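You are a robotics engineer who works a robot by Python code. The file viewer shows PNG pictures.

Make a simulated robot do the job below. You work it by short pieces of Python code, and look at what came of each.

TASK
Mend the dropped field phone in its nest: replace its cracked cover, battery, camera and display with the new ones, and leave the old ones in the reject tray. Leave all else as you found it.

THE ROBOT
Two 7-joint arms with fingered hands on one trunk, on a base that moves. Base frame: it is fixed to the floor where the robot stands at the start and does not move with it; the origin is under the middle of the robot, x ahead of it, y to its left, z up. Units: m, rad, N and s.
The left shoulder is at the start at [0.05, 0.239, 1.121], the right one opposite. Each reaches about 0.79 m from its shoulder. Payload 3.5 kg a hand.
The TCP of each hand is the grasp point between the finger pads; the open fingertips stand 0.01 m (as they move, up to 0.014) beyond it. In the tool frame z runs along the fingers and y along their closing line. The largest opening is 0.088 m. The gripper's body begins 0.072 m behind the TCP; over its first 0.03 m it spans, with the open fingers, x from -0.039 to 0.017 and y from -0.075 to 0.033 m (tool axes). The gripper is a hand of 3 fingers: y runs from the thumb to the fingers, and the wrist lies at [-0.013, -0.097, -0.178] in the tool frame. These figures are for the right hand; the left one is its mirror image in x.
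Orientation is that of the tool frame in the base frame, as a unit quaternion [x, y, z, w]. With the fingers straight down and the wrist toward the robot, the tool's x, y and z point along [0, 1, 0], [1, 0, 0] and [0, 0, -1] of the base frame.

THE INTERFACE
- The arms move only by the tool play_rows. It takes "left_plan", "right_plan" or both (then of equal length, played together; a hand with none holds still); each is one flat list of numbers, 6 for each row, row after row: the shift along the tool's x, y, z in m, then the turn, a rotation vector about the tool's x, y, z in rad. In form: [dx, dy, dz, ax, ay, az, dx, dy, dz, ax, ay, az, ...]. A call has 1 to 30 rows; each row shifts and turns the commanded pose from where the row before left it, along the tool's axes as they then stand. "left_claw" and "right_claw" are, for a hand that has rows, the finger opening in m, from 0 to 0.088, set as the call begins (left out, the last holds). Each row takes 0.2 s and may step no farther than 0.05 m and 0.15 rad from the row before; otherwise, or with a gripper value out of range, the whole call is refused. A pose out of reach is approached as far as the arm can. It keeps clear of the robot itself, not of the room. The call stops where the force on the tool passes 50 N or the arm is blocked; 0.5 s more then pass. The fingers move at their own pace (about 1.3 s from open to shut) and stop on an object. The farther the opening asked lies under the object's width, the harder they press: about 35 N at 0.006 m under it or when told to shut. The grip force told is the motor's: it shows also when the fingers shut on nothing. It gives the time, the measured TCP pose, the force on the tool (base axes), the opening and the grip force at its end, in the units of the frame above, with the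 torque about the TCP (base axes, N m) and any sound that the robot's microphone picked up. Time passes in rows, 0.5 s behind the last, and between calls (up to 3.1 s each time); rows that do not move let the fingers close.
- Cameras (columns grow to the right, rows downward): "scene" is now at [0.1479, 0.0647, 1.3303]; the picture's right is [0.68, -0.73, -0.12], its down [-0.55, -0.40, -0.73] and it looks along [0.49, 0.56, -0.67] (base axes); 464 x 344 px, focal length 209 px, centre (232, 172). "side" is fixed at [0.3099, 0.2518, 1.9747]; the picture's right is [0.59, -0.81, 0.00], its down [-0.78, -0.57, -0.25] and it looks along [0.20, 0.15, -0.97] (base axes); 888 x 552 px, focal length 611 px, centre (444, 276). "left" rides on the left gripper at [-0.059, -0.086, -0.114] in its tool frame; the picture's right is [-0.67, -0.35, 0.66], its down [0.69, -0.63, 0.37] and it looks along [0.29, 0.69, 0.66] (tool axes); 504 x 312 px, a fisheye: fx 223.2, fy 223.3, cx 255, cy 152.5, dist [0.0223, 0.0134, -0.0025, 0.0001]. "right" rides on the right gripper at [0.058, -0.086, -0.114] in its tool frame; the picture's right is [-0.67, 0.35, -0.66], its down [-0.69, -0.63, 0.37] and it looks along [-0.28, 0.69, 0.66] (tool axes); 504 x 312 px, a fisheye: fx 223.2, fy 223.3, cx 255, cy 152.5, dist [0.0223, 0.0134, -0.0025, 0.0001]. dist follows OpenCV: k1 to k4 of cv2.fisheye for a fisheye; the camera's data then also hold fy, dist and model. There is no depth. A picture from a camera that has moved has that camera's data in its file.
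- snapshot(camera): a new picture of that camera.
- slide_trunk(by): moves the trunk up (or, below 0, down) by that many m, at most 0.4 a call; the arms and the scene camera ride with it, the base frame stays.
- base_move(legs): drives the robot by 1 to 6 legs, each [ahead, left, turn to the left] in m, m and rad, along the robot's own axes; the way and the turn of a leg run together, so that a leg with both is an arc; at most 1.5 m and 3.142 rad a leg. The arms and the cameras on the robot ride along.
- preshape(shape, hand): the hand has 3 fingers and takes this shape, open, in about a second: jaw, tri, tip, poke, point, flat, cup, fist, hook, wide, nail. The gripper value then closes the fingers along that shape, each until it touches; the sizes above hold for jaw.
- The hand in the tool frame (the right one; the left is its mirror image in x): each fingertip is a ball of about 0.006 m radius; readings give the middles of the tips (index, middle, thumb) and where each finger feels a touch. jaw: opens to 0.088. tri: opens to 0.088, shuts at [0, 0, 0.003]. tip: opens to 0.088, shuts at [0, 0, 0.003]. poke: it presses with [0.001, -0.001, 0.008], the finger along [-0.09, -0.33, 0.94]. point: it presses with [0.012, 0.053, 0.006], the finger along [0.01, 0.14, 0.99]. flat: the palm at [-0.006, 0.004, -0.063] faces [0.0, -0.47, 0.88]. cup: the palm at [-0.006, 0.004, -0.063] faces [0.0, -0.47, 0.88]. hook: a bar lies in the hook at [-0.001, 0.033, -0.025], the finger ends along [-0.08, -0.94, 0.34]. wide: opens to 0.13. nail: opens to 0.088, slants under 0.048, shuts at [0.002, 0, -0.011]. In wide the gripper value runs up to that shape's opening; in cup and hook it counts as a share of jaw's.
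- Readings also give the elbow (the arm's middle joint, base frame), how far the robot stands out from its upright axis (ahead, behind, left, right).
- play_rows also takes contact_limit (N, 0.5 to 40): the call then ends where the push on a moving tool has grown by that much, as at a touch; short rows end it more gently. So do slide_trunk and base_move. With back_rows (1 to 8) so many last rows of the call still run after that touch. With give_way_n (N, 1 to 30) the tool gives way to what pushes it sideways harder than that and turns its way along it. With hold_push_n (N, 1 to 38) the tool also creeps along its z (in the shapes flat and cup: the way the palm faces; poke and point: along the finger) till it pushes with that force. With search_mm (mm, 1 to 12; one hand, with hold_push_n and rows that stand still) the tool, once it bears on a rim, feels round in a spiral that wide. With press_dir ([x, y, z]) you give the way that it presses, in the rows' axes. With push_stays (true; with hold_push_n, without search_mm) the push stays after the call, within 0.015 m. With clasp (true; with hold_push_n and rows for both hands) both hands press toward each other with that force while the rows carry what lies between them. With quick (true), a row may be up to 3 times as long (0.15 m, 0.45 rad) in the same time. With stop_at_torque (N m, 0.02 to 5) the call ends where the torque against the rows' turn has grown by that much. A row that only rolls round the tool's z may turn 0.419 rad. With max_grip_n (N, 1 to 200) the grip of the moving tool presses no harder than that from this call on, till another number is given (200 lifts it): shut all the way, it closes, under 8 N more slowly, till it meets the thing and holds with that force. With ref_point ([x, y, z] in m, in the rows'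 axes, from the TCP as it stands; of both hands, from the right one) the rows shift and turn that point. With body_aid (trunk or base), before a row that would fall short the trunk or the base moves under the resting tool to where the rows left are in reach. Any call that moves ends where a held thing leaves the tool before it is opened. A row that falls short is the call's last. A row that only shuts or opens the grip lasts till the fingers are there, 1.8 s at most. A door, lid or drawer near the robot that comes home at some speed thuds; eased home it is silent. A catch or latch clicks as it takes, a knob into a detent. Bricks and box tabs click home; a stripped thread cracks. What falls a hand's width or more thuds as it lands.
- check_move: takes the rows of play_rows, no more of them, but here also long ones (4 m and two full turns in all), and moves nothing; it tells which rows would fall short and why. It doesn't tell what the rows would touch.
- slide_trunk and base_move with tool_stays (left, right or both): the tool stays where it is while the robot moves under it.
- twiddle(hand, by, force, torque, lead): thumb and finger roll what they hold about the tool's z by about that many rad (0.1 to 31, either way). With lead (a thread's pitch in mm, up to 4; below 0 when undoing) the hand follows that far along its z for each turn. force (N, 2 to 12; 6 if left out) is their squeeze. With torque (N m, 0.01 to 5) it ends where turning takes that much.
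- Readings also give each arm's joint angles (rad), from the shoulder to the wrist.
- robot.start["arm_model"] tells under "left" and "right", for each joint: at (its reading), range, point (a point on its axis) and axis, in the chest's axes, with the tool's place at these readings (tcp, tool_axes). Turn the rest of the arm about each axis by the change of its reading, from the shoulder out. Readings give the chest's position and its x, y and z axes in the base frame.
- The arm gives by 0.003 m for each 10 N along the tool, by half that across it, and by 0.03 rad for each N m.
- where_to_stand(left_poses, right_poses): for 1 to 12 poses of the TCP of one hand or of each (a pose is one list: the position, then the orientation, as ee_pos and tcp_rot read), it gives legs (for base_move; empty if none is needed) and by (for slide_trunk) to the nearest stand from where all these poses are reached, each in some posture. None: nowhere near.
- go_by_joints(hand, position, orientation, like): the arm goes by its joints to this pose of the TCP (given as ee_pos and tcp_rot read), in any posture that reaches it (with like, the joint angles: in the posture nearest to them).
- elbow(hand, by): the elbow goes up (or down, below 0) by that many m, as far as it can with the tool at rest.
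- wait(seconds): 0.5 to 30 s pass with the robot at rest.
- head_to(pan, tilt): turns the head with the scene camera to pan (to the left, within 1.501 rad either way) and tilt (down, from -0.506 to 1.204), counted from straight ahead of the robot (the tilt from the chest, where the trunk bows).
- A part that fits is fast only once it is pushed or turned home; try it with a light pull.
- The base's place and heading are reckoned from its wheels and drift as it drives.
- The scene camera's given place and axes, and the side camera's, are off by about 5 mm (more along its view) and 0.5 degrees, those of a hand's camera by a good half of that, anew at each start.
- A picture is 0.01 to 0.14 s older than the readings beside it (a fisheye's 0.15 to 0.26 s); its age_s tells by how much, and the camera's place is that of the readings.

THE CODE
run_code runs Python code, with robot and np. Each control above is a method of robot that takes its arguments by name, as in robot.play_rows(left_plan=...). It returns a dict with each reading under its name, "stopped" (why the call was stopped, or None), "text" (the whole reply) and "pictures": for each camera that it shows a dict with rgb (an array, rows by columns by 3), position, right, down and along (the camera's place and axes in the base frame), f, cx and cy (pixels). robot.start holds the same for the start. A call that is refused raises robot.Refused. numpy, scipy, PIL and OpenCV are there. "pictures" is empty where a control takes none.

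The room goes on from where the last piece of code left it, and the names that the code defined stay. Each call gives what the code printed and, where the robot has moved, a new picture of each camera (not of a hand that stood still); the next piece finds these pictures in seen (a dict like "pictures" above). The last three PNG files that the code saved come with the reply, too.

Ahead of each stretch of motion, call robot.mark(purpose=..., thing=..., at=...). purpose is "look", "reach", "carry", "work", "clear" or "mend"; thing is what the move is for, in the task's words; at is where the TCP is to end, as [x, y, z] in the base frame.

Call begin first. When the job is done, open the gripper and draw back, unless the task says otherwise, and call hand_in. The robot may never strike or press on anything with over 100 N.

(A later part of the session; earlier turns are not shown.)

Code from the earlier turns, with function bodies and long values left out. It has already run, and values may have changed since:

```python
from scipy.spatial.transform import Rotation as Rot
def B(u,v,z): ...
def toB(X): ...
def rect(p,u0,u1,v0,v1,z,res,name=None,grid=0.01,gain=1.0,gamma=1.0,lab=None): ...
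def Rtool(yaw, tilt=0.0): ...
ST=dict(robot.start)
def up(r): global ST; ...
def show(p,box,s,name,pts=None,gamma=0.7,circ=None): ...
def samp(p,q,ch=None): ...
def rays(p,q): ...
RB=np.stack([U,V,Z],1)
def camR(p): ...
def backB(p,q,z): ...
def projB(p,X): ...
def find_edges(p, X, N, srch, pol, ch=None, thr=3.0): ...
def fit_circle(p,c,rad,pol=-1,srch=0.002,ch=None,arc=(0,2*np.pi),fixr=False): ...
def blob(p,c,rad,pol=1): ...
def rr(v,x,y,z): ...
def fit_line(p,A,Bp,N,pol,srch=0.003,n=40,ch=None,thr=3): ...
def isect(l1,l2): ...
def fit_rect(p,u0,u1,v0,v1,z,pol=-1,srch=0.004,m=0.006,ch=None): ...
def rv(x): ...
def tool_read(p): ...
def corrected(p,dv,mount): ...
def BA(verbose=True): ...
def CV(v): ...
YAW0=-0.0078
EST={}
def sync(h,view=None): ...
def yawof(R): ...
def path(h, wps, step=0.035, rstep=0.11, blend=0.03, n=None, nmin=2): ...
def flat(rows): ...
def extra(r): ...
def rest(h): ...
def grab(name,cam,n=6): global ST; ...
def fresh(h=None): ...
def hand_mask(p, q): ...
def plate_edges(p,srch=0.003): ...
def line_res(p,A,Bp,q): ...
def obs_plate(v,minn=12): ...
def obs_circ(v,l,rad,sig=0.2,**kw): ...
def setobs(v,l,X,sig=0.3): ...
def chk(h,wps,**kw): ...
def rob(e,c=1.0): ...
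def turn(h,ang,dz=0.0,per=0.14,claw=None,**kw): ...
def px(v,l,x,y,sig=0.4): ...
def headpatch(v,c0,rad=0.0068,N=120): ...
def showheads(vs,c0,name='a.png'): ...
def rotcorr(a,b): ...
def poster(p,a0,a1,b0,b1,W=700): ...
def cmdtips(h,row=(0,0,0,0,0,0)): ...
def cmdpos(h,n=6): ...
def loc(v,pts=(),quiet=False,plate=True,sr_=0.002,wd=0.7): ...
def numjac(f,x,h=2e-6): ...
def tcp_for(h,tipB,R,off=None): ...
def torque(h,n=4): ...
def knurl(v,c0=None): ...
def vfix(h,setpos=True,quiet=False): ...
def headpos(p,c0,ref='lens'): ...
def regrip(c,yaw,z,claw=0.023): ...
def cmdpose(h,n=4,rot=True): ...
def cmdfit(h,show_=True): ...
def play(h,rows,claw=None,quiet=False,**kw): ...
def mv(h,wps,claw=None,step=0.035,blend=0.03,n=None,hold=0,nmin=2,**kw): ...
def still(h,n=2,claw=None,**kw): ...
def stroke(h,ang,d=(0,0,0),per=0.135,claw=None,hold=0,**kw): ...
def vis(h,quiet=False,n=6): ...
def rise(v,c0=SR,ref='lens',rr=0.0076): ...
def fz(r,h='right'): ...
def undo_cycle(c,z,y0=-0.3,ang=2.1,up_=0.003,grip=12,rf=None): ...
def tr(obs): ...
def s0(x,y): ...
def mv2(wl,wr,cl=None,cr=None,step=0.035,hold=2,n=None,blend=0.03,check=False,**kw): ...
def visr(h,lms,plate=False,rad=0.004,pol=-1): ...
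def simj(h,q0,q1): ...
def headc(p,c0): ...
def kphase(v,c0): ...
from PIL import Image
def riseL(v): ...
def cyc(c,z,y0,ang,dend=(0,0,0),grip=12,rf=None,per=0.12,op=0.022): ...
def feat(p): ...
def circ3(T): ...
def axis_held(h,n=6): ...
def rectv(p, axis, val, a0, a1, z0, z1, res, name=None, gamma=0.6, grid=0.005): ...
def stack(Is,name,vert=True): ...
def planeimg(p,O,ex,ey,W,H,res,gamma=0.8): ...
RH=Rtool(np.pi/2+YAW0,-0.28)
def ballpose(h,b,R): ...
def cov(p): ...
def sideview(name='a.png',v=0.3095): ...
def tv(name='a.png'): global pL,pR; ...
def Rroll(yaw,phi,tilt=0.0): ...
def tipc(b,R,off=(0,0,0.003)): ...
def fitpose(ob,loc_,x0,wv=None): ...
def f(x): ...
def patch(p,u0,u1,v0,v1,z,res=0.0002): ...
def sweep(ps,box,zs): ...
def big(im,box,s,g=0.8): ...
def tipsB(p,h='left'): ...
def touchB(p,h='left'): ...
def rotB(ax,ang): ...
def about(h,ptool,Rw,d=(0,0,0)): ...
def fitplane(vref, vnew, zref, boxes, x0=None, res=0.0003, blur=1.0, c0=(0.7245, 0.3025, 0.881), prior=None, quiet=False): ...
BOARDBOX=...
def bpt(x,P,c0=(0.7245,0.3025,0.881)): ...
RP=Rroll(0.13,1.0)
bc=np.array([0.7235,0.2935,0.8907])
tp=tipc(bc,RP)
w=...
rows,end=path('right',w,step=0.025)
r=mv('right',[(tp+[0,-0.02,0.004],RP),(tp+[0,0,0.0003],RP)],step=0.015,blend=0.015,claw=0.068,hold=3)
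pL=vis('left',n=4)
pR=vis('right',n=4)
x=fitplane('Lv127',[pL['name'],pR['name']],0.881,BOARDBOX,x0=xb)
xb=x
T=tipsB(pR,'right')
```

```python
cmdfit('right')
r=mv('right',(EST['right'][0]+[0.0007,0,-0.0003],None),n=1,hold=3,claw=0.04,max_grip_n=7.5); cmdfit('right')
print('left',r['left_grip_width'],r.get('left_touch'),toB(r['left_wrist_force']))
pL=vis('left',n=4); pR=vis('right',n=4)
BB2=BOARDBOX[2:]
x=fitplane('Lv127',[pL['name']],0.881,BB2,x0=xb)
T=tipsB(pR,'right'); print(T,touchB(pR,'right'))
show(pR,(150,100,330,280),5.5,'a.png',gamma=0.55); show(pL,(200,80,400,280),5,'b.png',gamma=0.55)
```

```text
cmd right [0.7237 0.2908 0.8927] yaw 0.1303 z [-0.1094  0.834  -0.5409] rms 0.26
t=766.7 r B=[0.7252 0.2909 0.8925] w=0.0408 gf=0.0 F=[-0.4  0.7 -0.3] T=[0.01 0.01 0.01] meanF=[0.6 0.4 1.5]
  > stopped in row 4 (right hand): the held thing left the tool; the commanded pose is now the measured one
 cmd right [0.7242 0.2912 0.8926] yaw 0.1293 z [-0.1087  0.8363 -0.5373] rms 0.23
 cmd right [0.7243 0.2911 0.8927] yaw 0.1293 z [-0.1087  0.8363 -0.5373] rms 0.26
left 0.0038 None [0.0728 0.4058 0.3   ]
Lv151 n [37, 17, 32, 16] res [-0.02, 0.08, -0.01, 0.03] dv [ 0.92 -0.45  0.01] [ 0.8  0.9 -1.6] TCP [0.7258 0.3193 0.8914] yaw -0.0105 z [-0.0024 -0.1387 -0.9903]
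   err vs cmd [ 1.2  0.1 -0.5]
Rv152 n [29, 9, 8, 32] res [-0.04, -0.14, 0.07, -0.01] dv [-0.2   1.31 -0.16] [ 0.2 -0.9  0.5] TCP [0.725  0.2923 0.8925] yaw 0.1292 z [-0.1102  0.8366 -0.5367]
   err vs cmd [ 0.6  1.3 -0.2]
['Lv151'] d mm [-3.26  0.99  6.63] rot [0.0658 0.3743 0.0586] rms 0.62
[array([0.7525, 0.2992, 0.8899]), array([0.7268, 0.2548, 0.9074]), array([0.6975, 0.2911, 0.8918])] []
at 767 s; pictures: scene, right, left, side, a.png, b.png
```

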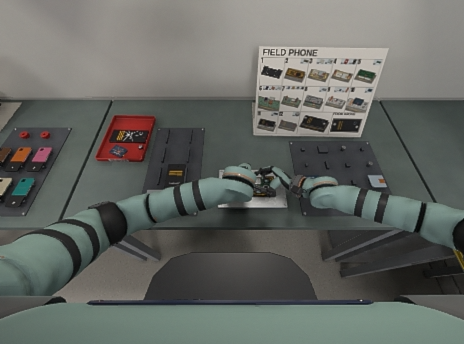

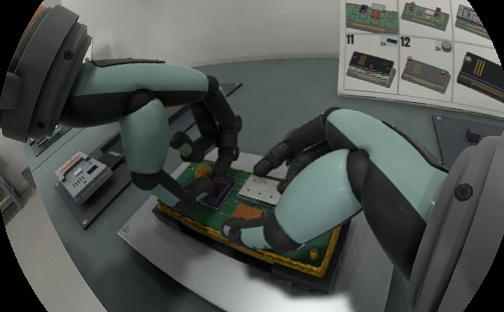

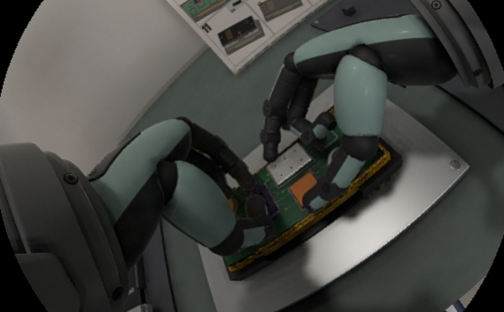

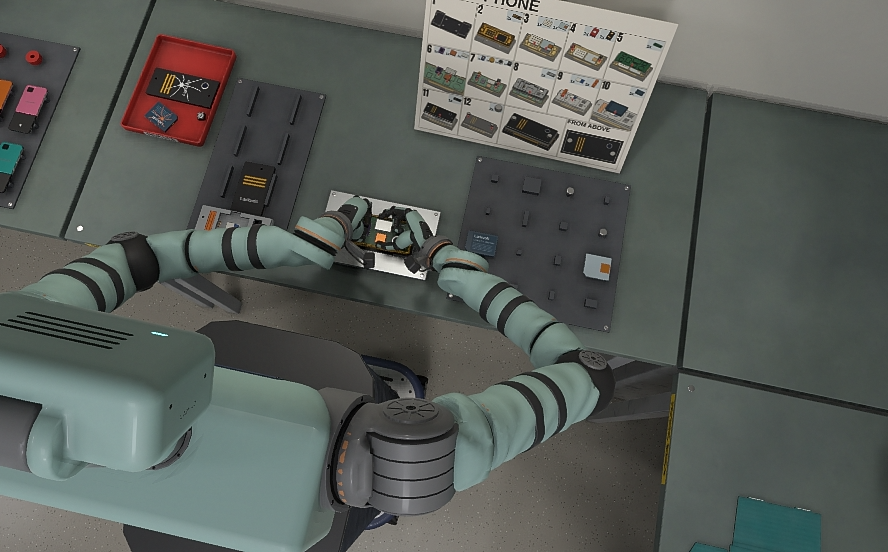

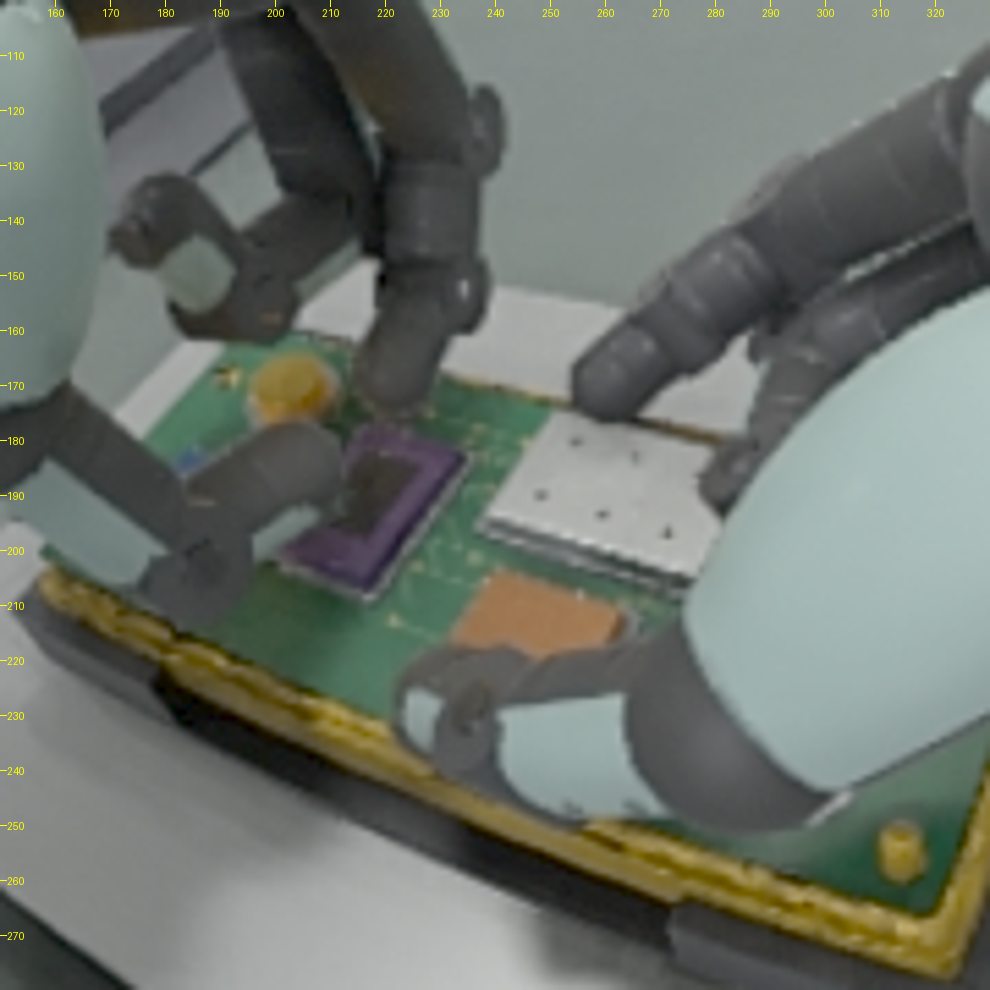

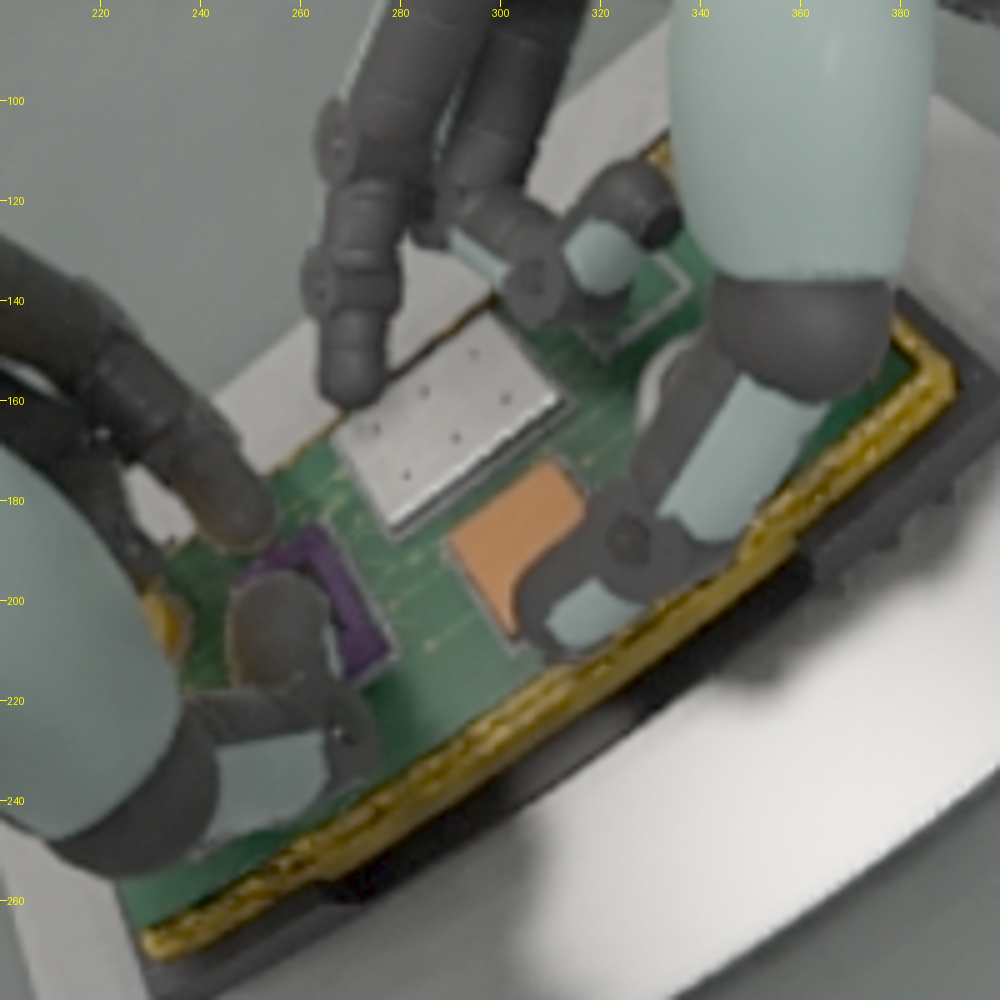

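```python
cmdfit('left'); cmdfit('right')
robot.mark(purpose='mend',thing='circuit board (pinch slipped)',at=list(map(float,B(0.718,0.306,0.90))))
RV=Rtool(np.pi/2-0.09)
cl=EST['left'][0]; cr=EST['right'][0]
wl=[(cl+[0,0.004,0.02],None),((0.735,0.42,0.925),Rtool(YAW0))]
wr=[(cr+[0,-0.012,0.025],None),((0.718,0.295,0.925),RV)]
mv2(wl,wr,check=True,step=0.04)
r=mv2(wl,wr,step=0.04,hold=0)
r=up(robot.preshape(shape='nail',hand='right')); cmdfit('right')
pL=vis('left'); pR=vis('right')
x=fitplane('Lv127',[pL['name']],0.881,BOARDBOX,x0=[0,0,0.003,0.05,0,0]); xb=x
x2=fitplane('Lv127',[pR['name']],0.881,BOARDBOX[2:],x0=x)
show(pL,(270,20,470,200),5,'a.png',gamma=0.55); show(pR,(130,90,330,290),5,'b.png',gamma=0.55)
```

```text
cmd left [0.7247 0.3198 0.891 ] yaw -0.0074 z [ 0.0014 -0.1383 -0.9904] rms 0.25
 cmd right [0.7243 0.2911 0.8925] yaw 0.1292 z [-0.1086  0.8364 -0.5373] rms 0.28
every row is in reach
left fingertips at the last pose, as now bent (base frame): [[0.505, 0.684, 0.935], [0.493, 0.689, 0.965], [0.489, 0.678, 0.936]]
right fingertips at the last pose, as now bent (base frame): [[0.525, 0.59, 0.921], [0.541, 0.563, 0.965], [0.543, 0.538, 0.923]]
t=771.3 stop=None
 left B=[0.7349 0.4202 0.9238] w=0.0000 gf=8.6 F=[-0.6 -0.5  0. ] T=[-0.   -0.01 -0.01]
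 right B=[0.7181 0.2959 0.9275] w=0.0395 gf=0.0 F=[-0.6 -0.9 -0.4] T=[-0.05  0.02  0.  ]
 cmd right [0.718  0.2949 0.9252] yaw 1.4808 z [ 0.0004  0.0014 -1.    ] rms 0.28
Lv153 n [34, 39, 22, 50] res [-0.02, 0.06, -0.07, 0.06] dv [ 0.7  -0.16  0.12] [-0.9  1.2 -1.7] TCP [0.7349 0.42   0.9244] yaw -0.0111 z [-0.004  -0.0052 -1.    ]
   err vs cmd [-0.1 -0.  -0.6]
Rv154 n [50, 8, 12, 31] res [0.01, -0.13, 0.08, -0.05] dv [ 0.52  0.52 -1.18] [-1.6 -1.3 -1.8] TCP [0.7185 0.2965 0.9255] yaw 1.4777 z [-0.0044 -0.0013 -1.    ]
   err vs cmd [0.5 1.6 0.3]
['Lv153'] d mm [-3.21  2.23  7.75] rot [0.0782 0.0115 0.0201] rms 0.46
['Rv154'] d mm [ 2.56  6.78 -4.95] rot [ 0.1065 -0.1243  0.03  ] rms 0.57
at 772 s; pictures: scene, right, left, side, a.png, b.png
```

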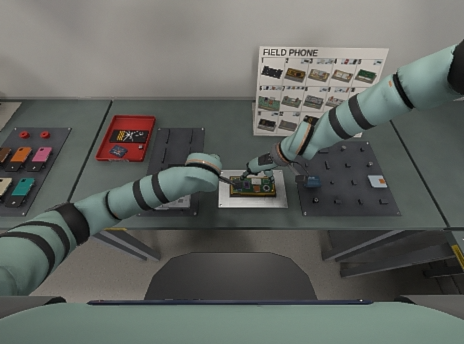

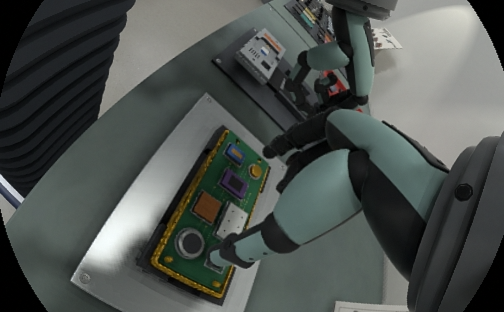

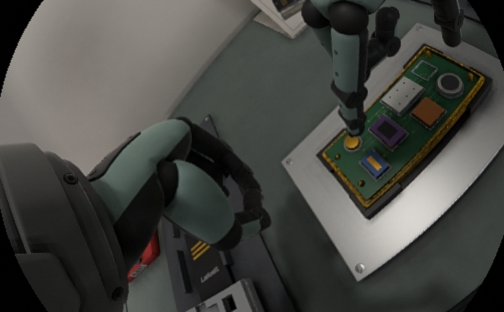

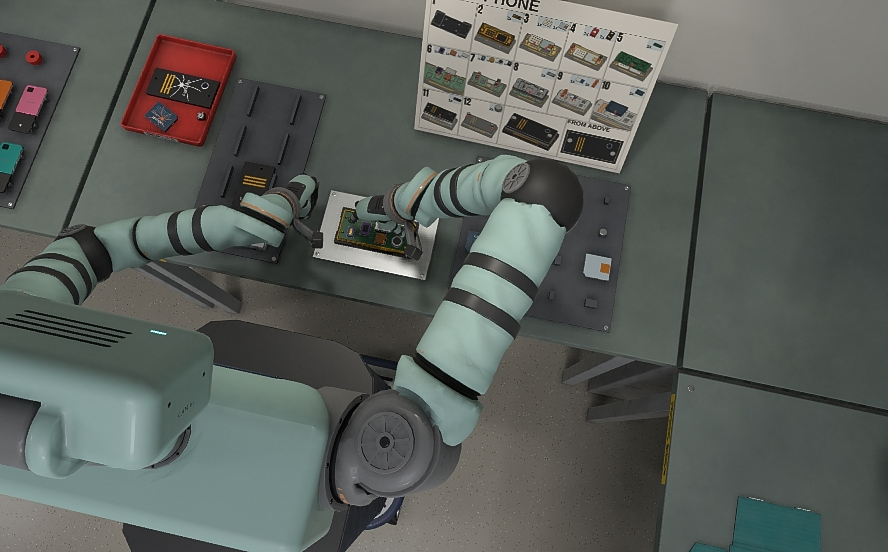

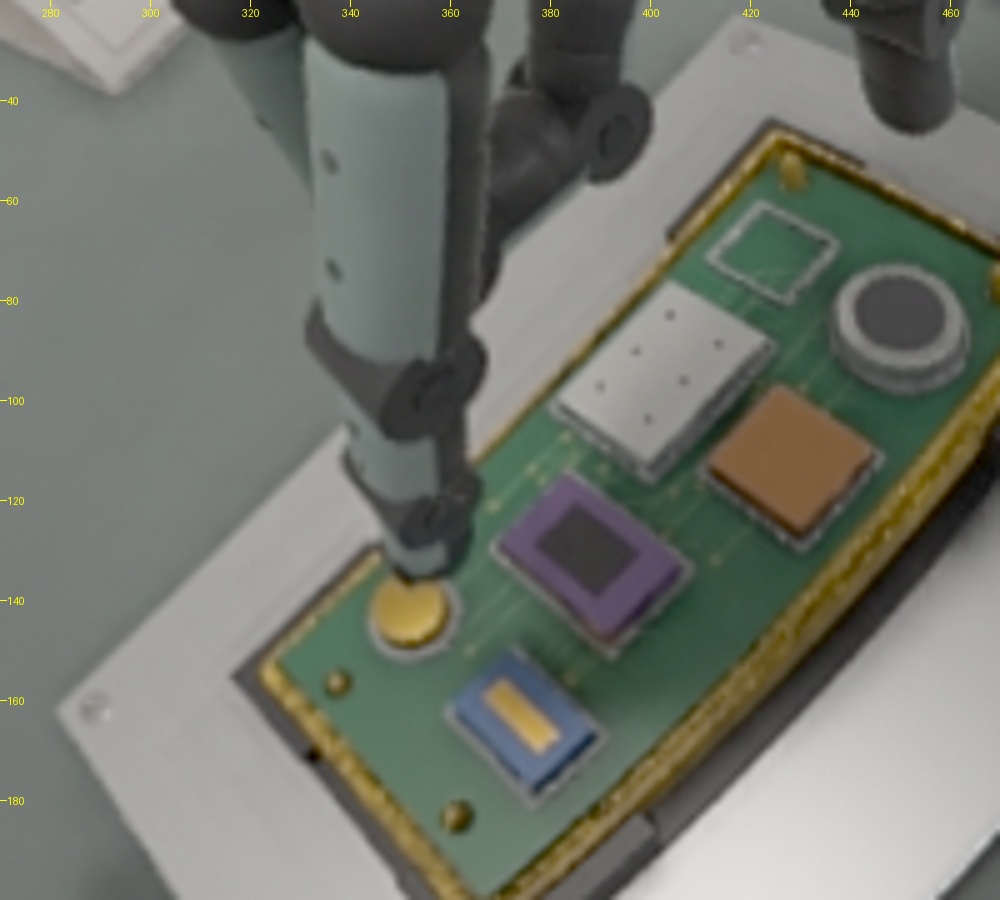

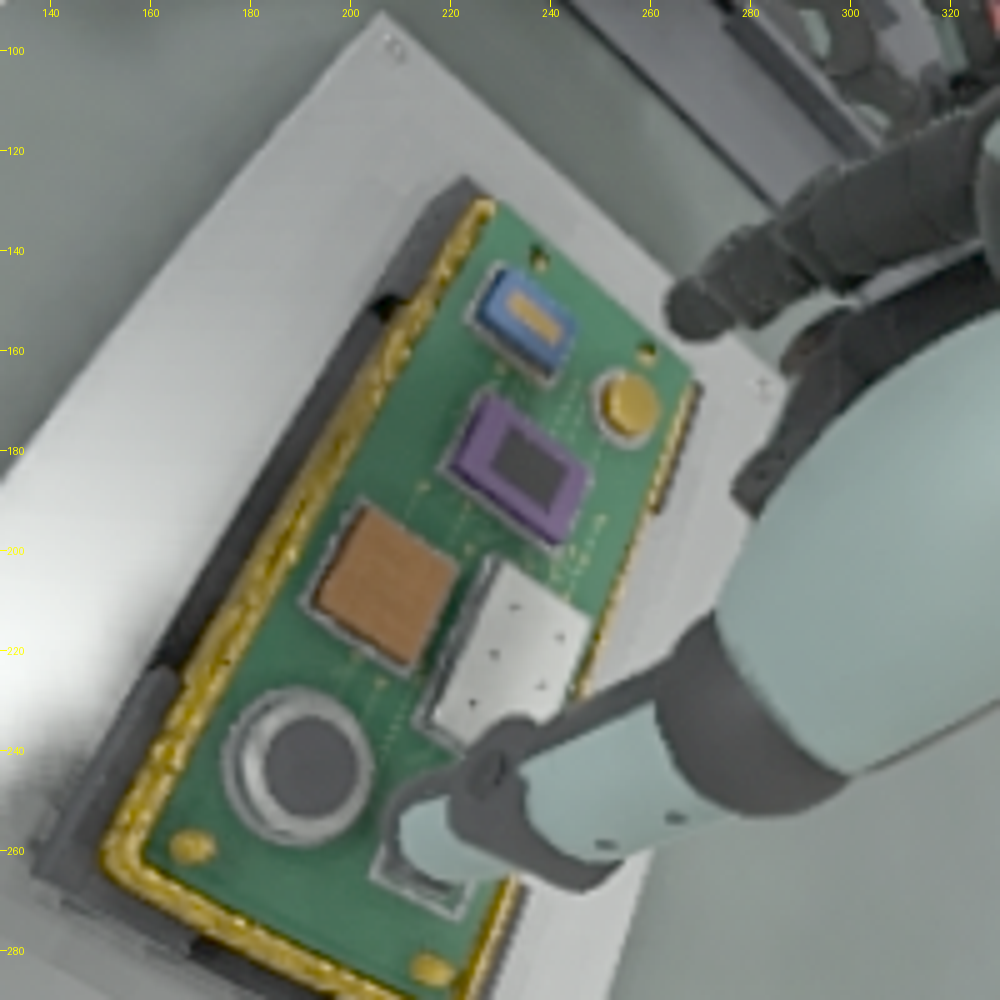

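```python
P1,P2=CV('Lv153'),CV('Rv154'); zs=np.arange(0.876,0.895,0.0002)
for n,box in dict(socket=(0.727,0.740,0.247,0.27),speaker=(0.702,0.722,0.250,0.270),shield=(0.729,0.745,0.284,0.303),orange=(0.700,0.722,0.279,0.301),purple=(0.715,0.734,0.314,0.329),blue=(0.703,0.719,0.342,0.354),coin=(0.731,0.742,0.341,0.353),hole=(0.704,0.713,0.358,0.367)).items():
    print(n,sweep([P1,P2],box,zs))
stack([rect(P,0.695,0.755,0.262,0.358,0.8855,0.0001,grid=0.005,gamma=0.6) for P in (P1,P2)],'a.png')
```

```text
socket (0.877, 0.43)
speaker (0.8862, 0.77)
shield (0.8922, 0.91)
orange (0.8876, 0.87)
purple (0.889, 0.96)
blue (0.8914, 0.91)
coin (0.8876, 0.59)
hole (0.8874, 0.68)
at 772 s; pictures: a.png
```

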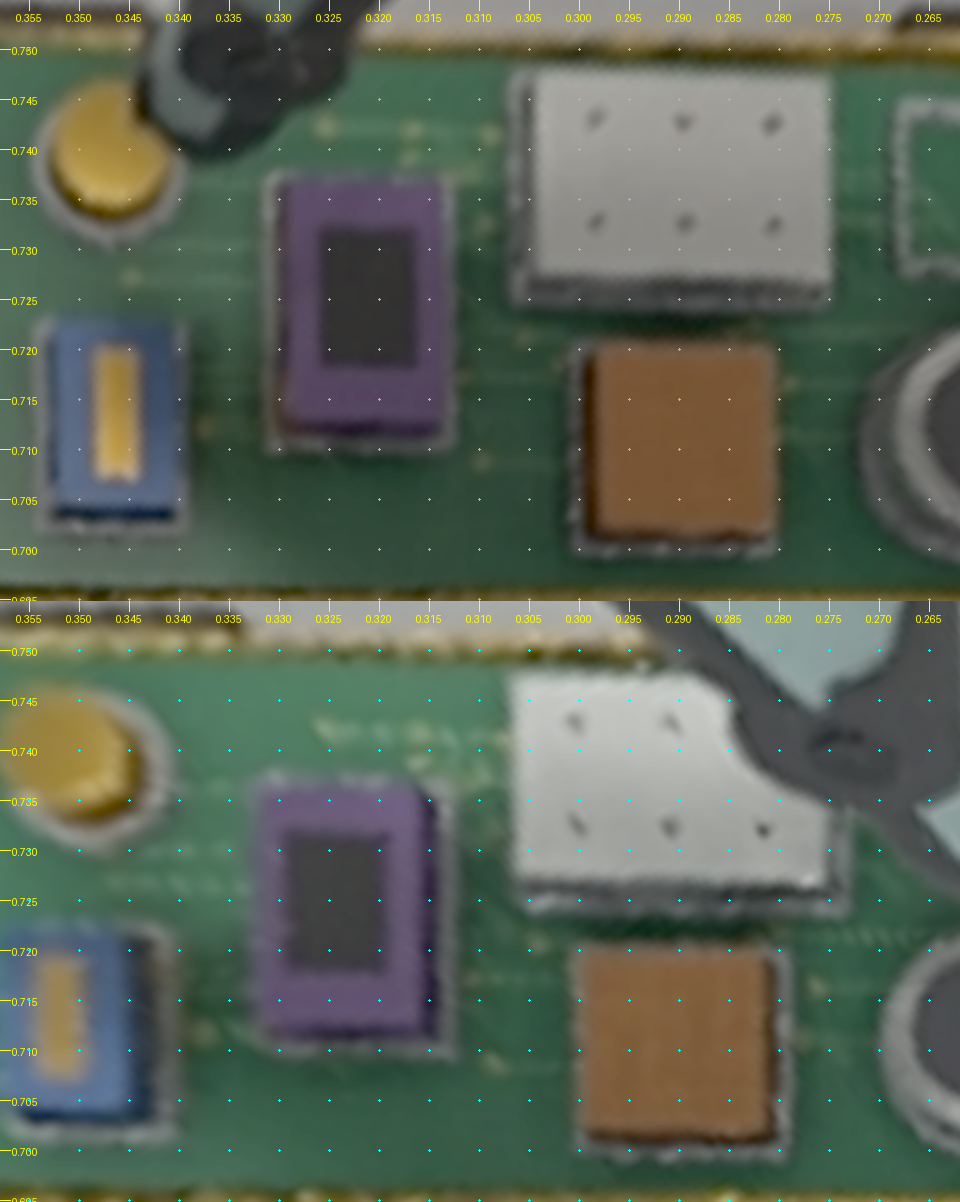

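```python
RV=Rtool(np.pi/2-0.10,-0.05)
robot.mark(purpose='reach',thing='circuit board, by two chips',at=list(map(float,B(0.7185,0.3052,0.881))))
cmdfit('right',False)
r=mv('right',[((0.718,0.304,0.905),RV),((0.718,0.304,0.889),RV)],claw=0.054,n=7,hold=4)
pL=vis('left'); pR=vis('right'); T=tipsB(pR,'right'); print(ST['right_fingertips'],T,touchB(pR,'right'))
show(pL,(330,40,490,200),6,'a.png',gamma=0.55); show(pR,(170,120,330,280),6,'b.png',gamma=0.55)
```

```text
t=774.6 r B=[0.7196 0.305  0.8889] w=0.0541 gf=0.0 F=[ 0.4 -0.4 -0.2] T=[-0.01  0.   -0.01] meanF=[-0.2 -0.   0.2]
Lv155 n [34, 25, 14, 50] res [-0.01, 0.06, -0.06, -0.01] dv [ 0.74 -0.04  0.07] [-1.   1.4 -1.4] TCP [0.7349 0.4201 0.9244] yaw -0.0108 z [-0.0041 -0.0051 -1.    ]
   err vs cmd [-0.1  0.1 -0.6]
Rv156 n [50, 8, 0, 29] res [0.02, 0.0, 0.01] dv [-0.17  0.27  0.29] [ 0.4 -0.2 -2.5] TCP [0.7185 0.3047 0.8886] yaw 1.4685 z [ 0.0053  0.0468 -0.9989]
   err vs cmd [ 0.5  0.7 -0.4]
[[-0.0003, 0.0319, -0.0073], [-0.0075, -0.003, -0.0396], [-0.0001, -0.0331, -0.0087]] [array([0.722 , 0.336 , 0.8974]), array([0.7254, 0.2991, 0.928 ]), array([0.7152, 0.2714, 0.8958])] []
at 775 s; pictures: scene, right, side, a.png, b.png
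```

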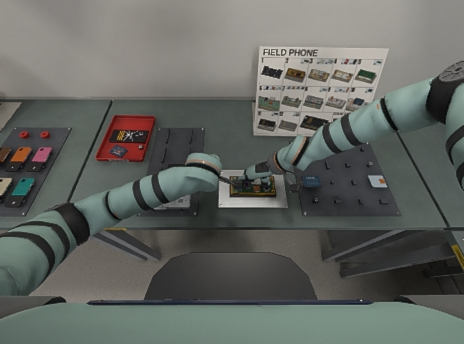

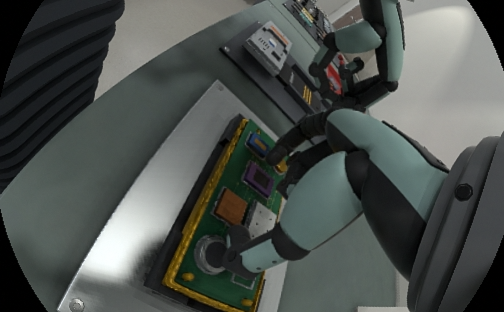

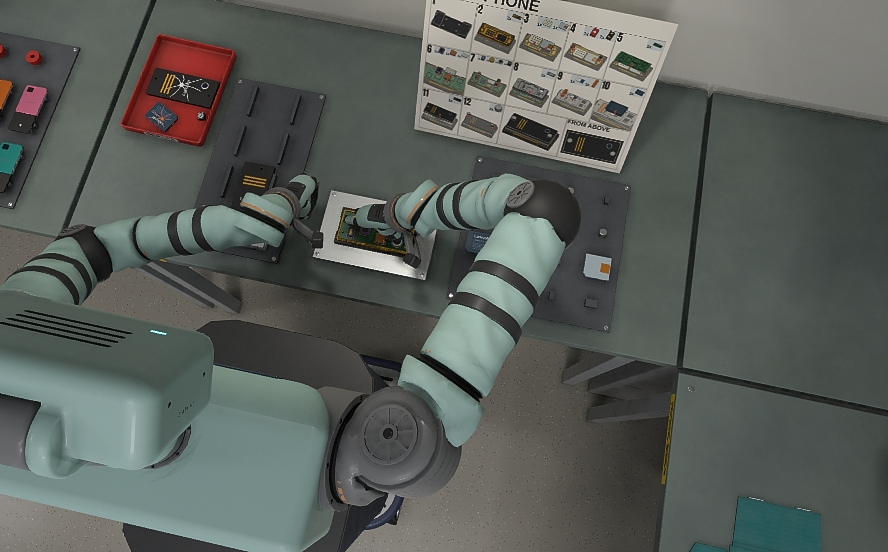

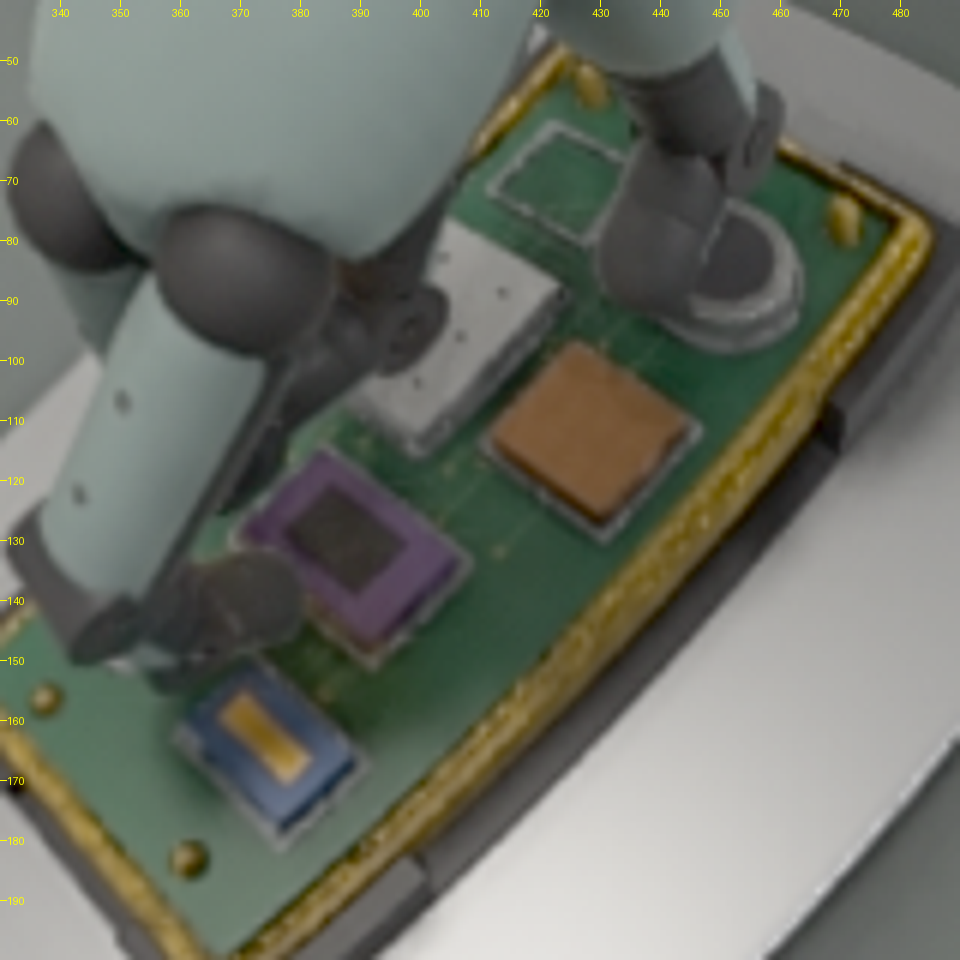

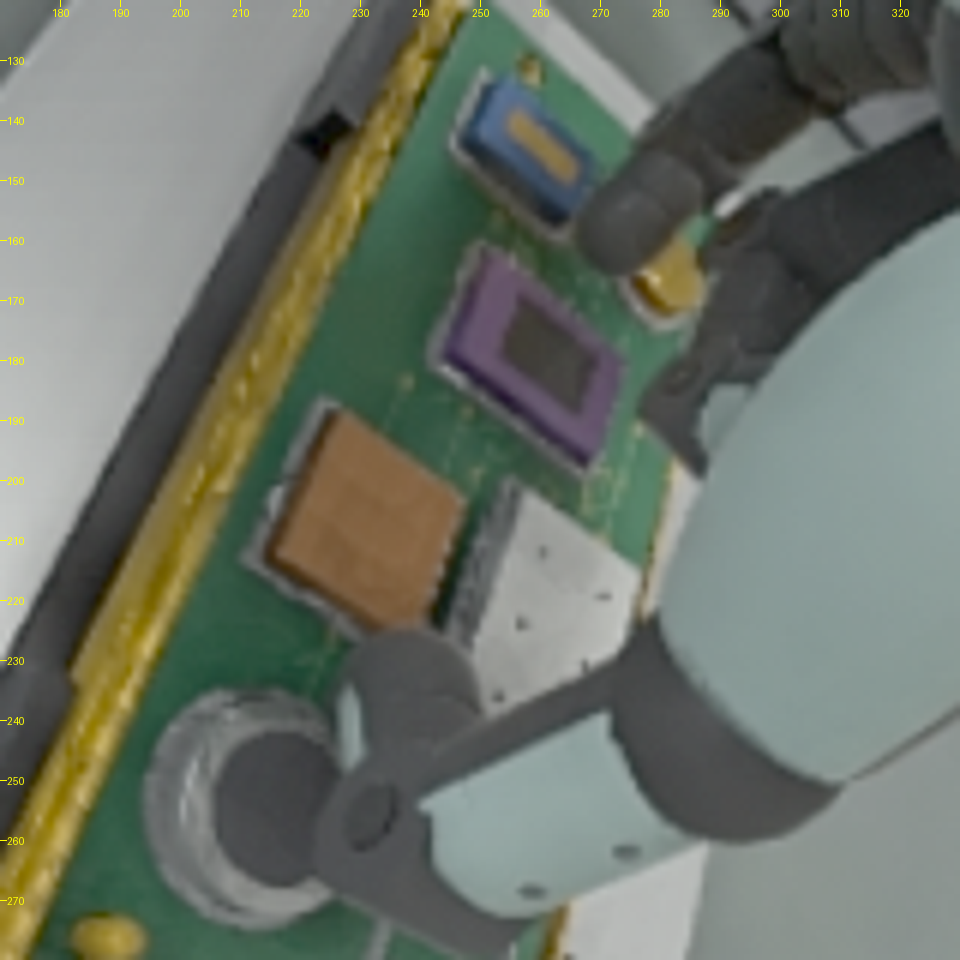

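```python
cmdfit('right',False)
r=mv('right',(EST['right'][0]+[-0.0009,0.0012,-0.0052],None),n=3,hold=2,hold_push_n=3,push_stays=True)
r=still('right',5,claw=0.03,max_grip_n=9,hold_push_n=3.5,push_stays=True)
pL=vis('left'); pR=vis('right'); T=tipsB(pR,'right'); print(T,touchB(pR,'right'))
show(pL,(330,40,490,200),6,'a.png',gamma=0.55); show(pR,(170,120,330,280),6,'b.png',gamma=0.55)
```

```text
t=776.0 r B=[0.7178 0.3055 0.885 ] w=0.0537 gf=0.0 F=[ 0.9 -1.3  5.3] T=[0.1  0.01 0.  ] meanF=[ 0.5 -1.3  5.8]
    right_touch: [[0.0036, 0.0359, -0.0027], -, [0.0003, -0.0356, -0.0029]] tips [[-0.0003, 0.0319, -0.0073], [-0.0075, -0.003, -0.0396], [-0.0001, -0.0331, -0.0087]]
 cmd right [0.7173 0.305  0.8839] yaw 1.4711 z [ 0.0046  0.0498 -0.9987] rms 0.26
t=778.1 r B=[0.7175 0.3055 0.8819] w=0.0294 gf=0.1 F=[-1.1 -0.6  3.8] T=[ 0.1  -0.03  0.03] meanF=[ 0.1 -0.2  1.6]
    right_touch: [[0.0039, 0.0173, -0.0051], -, -] tips [[0.0006, 0.0198, -0.011], [-0.0079, -0.0034, -0.0392], [0.0008, -0.0214, -0.0108]]
 cmd right [0.7173 0.3052 0.8807] yaw 1.4710 z [ 0.0044  0.0501 -0.9987] rms 0.25
Lv157 n [34, 22, 17, 50] res [-0.03, 0.03, -0.06, 0.0] dv [ 0.91 -0.27 -0.05] [-1.   1.2 -1. ] TCP [0.7354 0.4192 0.9246] yaw -0.0115 z [-0.0046 -0.0052 -1.    ]
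   err vs cmd [ 0.4 -0.8 -0.4]
Rv158 n [50, 8, 0, 28] res [0.01, -0.01, -0.01] dv [0.61 0.2  0.35] [ 0.3 -0.4 -3.2] TCP [0.7176 0.3058 0.8824] yaw 1.4684 z [ 0.0041  0.0501 -0.9987]
   err vs cmd [0.3 0.6 1.7]
[array([0.719 , 0.325 , 0.8944]), array([0.7249, 0.2997, 0.9213]), array([0.7145, 0.2841, 0.8921])] [array([0.7154, 0.3231, 0.8883]), None, None]
at 778 s; pictures: scene, right, side, a.png, b.png
```

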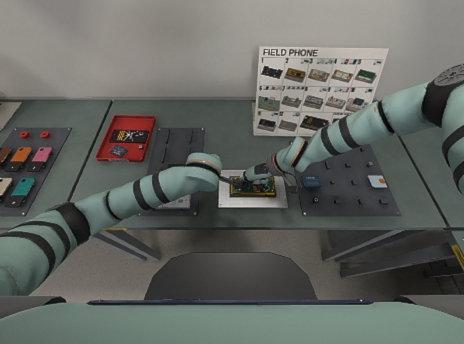

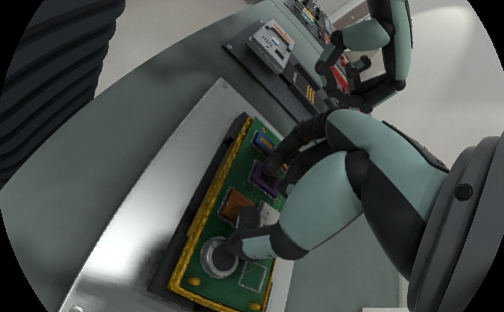

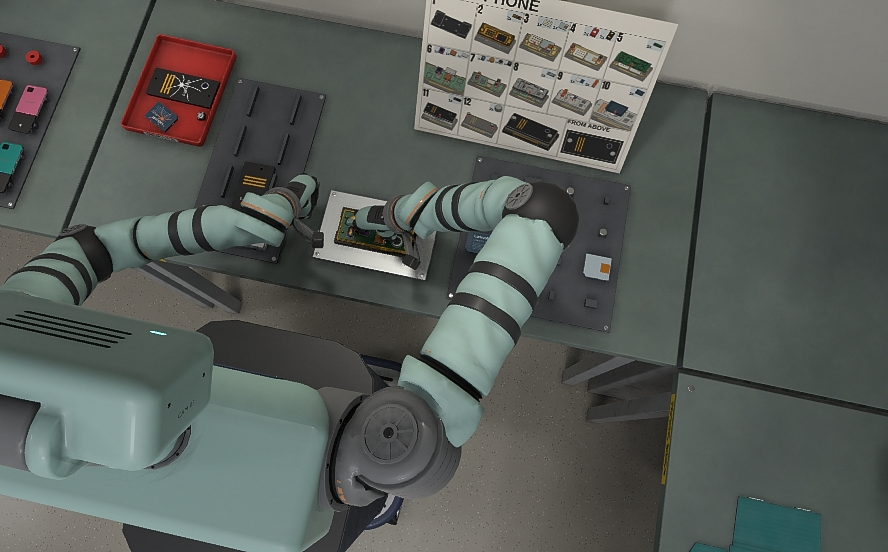

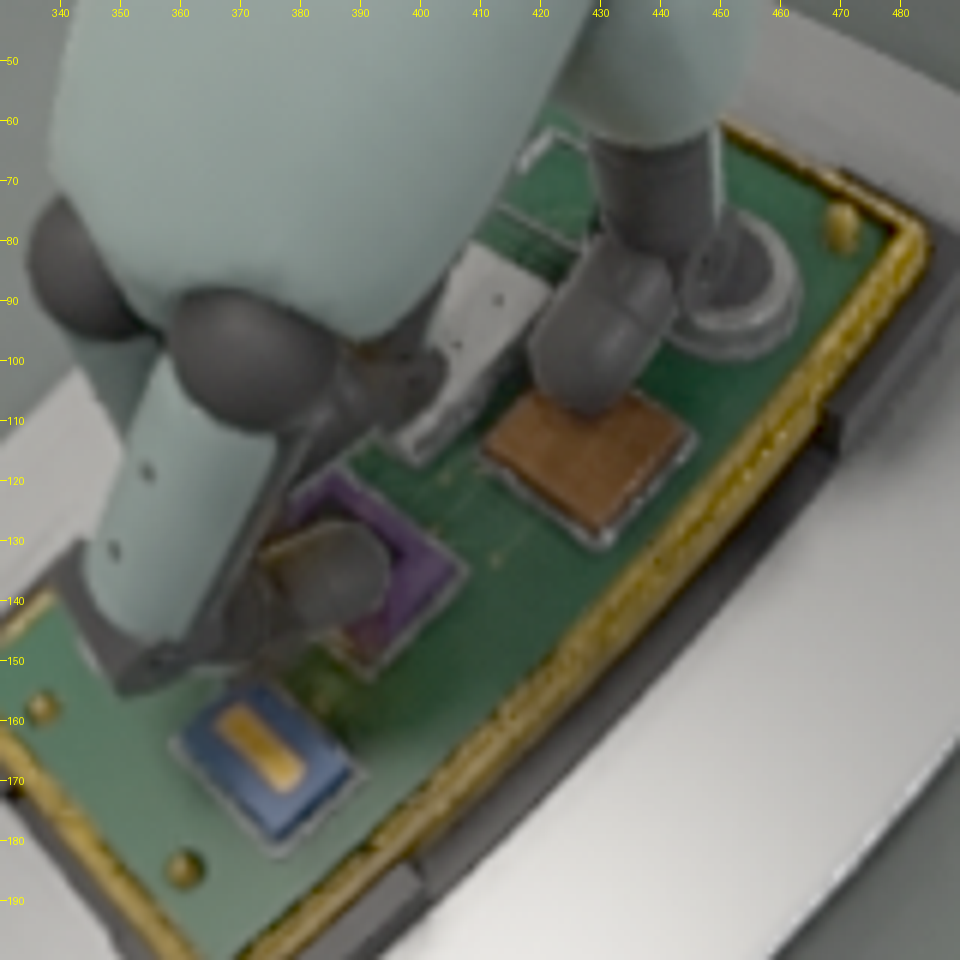

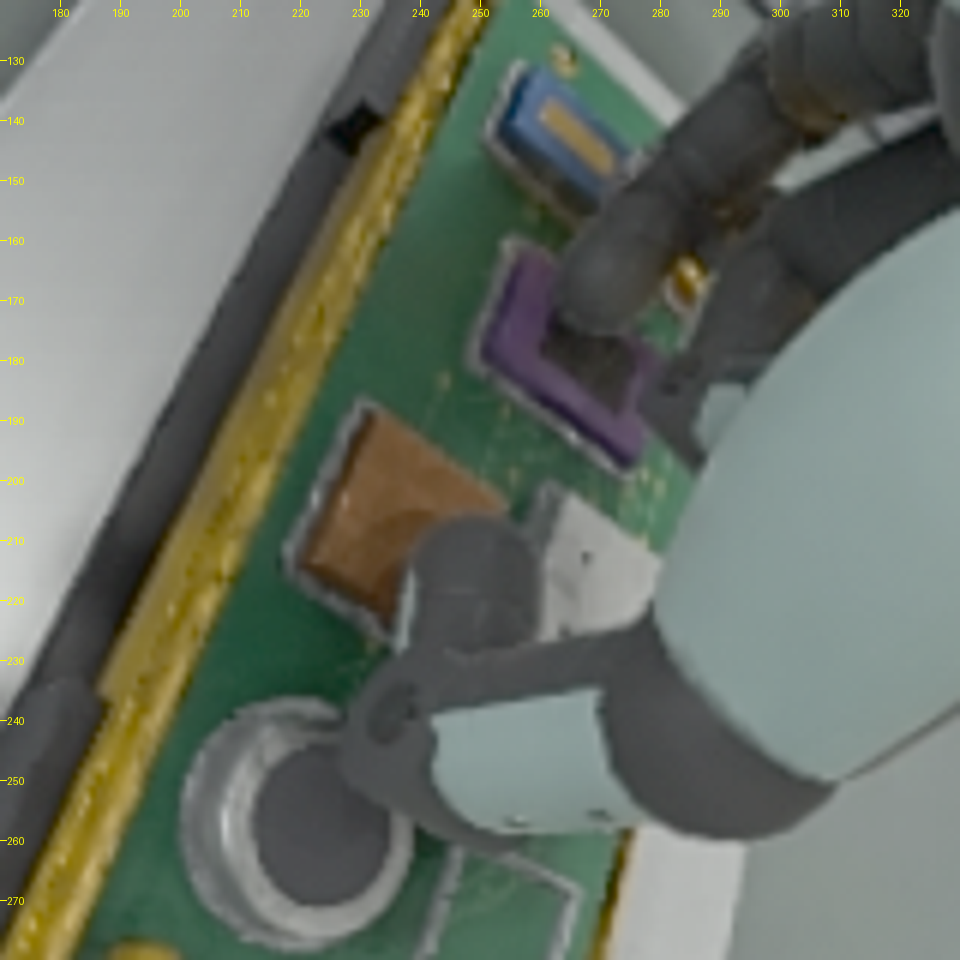

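```python
robot.mark(purpose='mend',thing='circuit board (nails passed over the chips)',at=list(map(float,B(0.7165,0.3052,0.879))))
cmdfit('right',False)
RV2=rotB((0,1,0),0.08)@Rtool(np.pi/2-0.03,-0.048)
r=mv('right',((0.7165,0.3047,0.8862),RV2),n=3)
r=still('right',3,claw=0.0495); cmdfit('right')
pL=vis('left'); pR=vis('right'); T=tipsB(pR,'right'); print(T,touchB(pR,'right'))
for n,box in dict(orange=(0.700,0.716,0.284,0.301),purple=(0.715,0.734,0.311,0.326)).items(): print(n,sweep([pL,pR],box,zs))
stack([rect(pL,0.695,0.745,0.262,0.358,0.8883,0.0001,grid=0.005,gamma=0.6),rect(pR,0.695,0.745,0.262,0.358,0.886,0.0001,grid=0.005,gamma=0.6)],'a.png')
```

```text
t=779.5 r B=[0.7166 0.3047 0.8863] w=0.0297 gf=0.0 F=[-0.4  0.4  0. ] T=[-0.02 -0.02  0.  ]
t=780.7 r B=[0.7165 0.3047 0.8863] w=0.0493 gf=0.1 F=[ 0.5 -0.2  0.6] T=[ 0.01 -0.03 -0.01] meanF=[-0.1 -0.1 -0.2]
 cmd right [0.7166 0.3047 0.8862] yaw 1.5373 z [-0.0782  0.0479 -0.9958] rms 0.25
Lv159 n [34, 26, 18, 50] res [0.01, 0.03, -0.02, 0.01] dv [ 0.84 -0.19 -0.03] [-0.6  1.1 -0.9] TCP [0.7355 0.4193 0.9246] yaw -0.0113 z [-0.0047 -0.0049 -1.    ]
   err vs cmd [ 0.5 -0.7 -0.4]
Rv160 n [50, 8, 1, 25] res [-0.01, -0.01, 0.17, 0.01] dv [ 0.05  0.61 -0.32] [ 0.  -0.2 -2.1] TCP [0.7167 0.3049 0.8861] yaw 1.5328 z [-0.0759  0.0531 -0.9957]
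   err vs cmd [ 0.2  0.2 -0.1]
[array([0.7185, 0.3339, 0.8976]), array([0.7274, 0.2992, 0.9243]), array([0.716 , 0.2742, 0.8939])] []
orange (0.8868, 0.85)
purple (0.8884, 0.75)
at 781 s; pictures: scene, right, side, a.png
```

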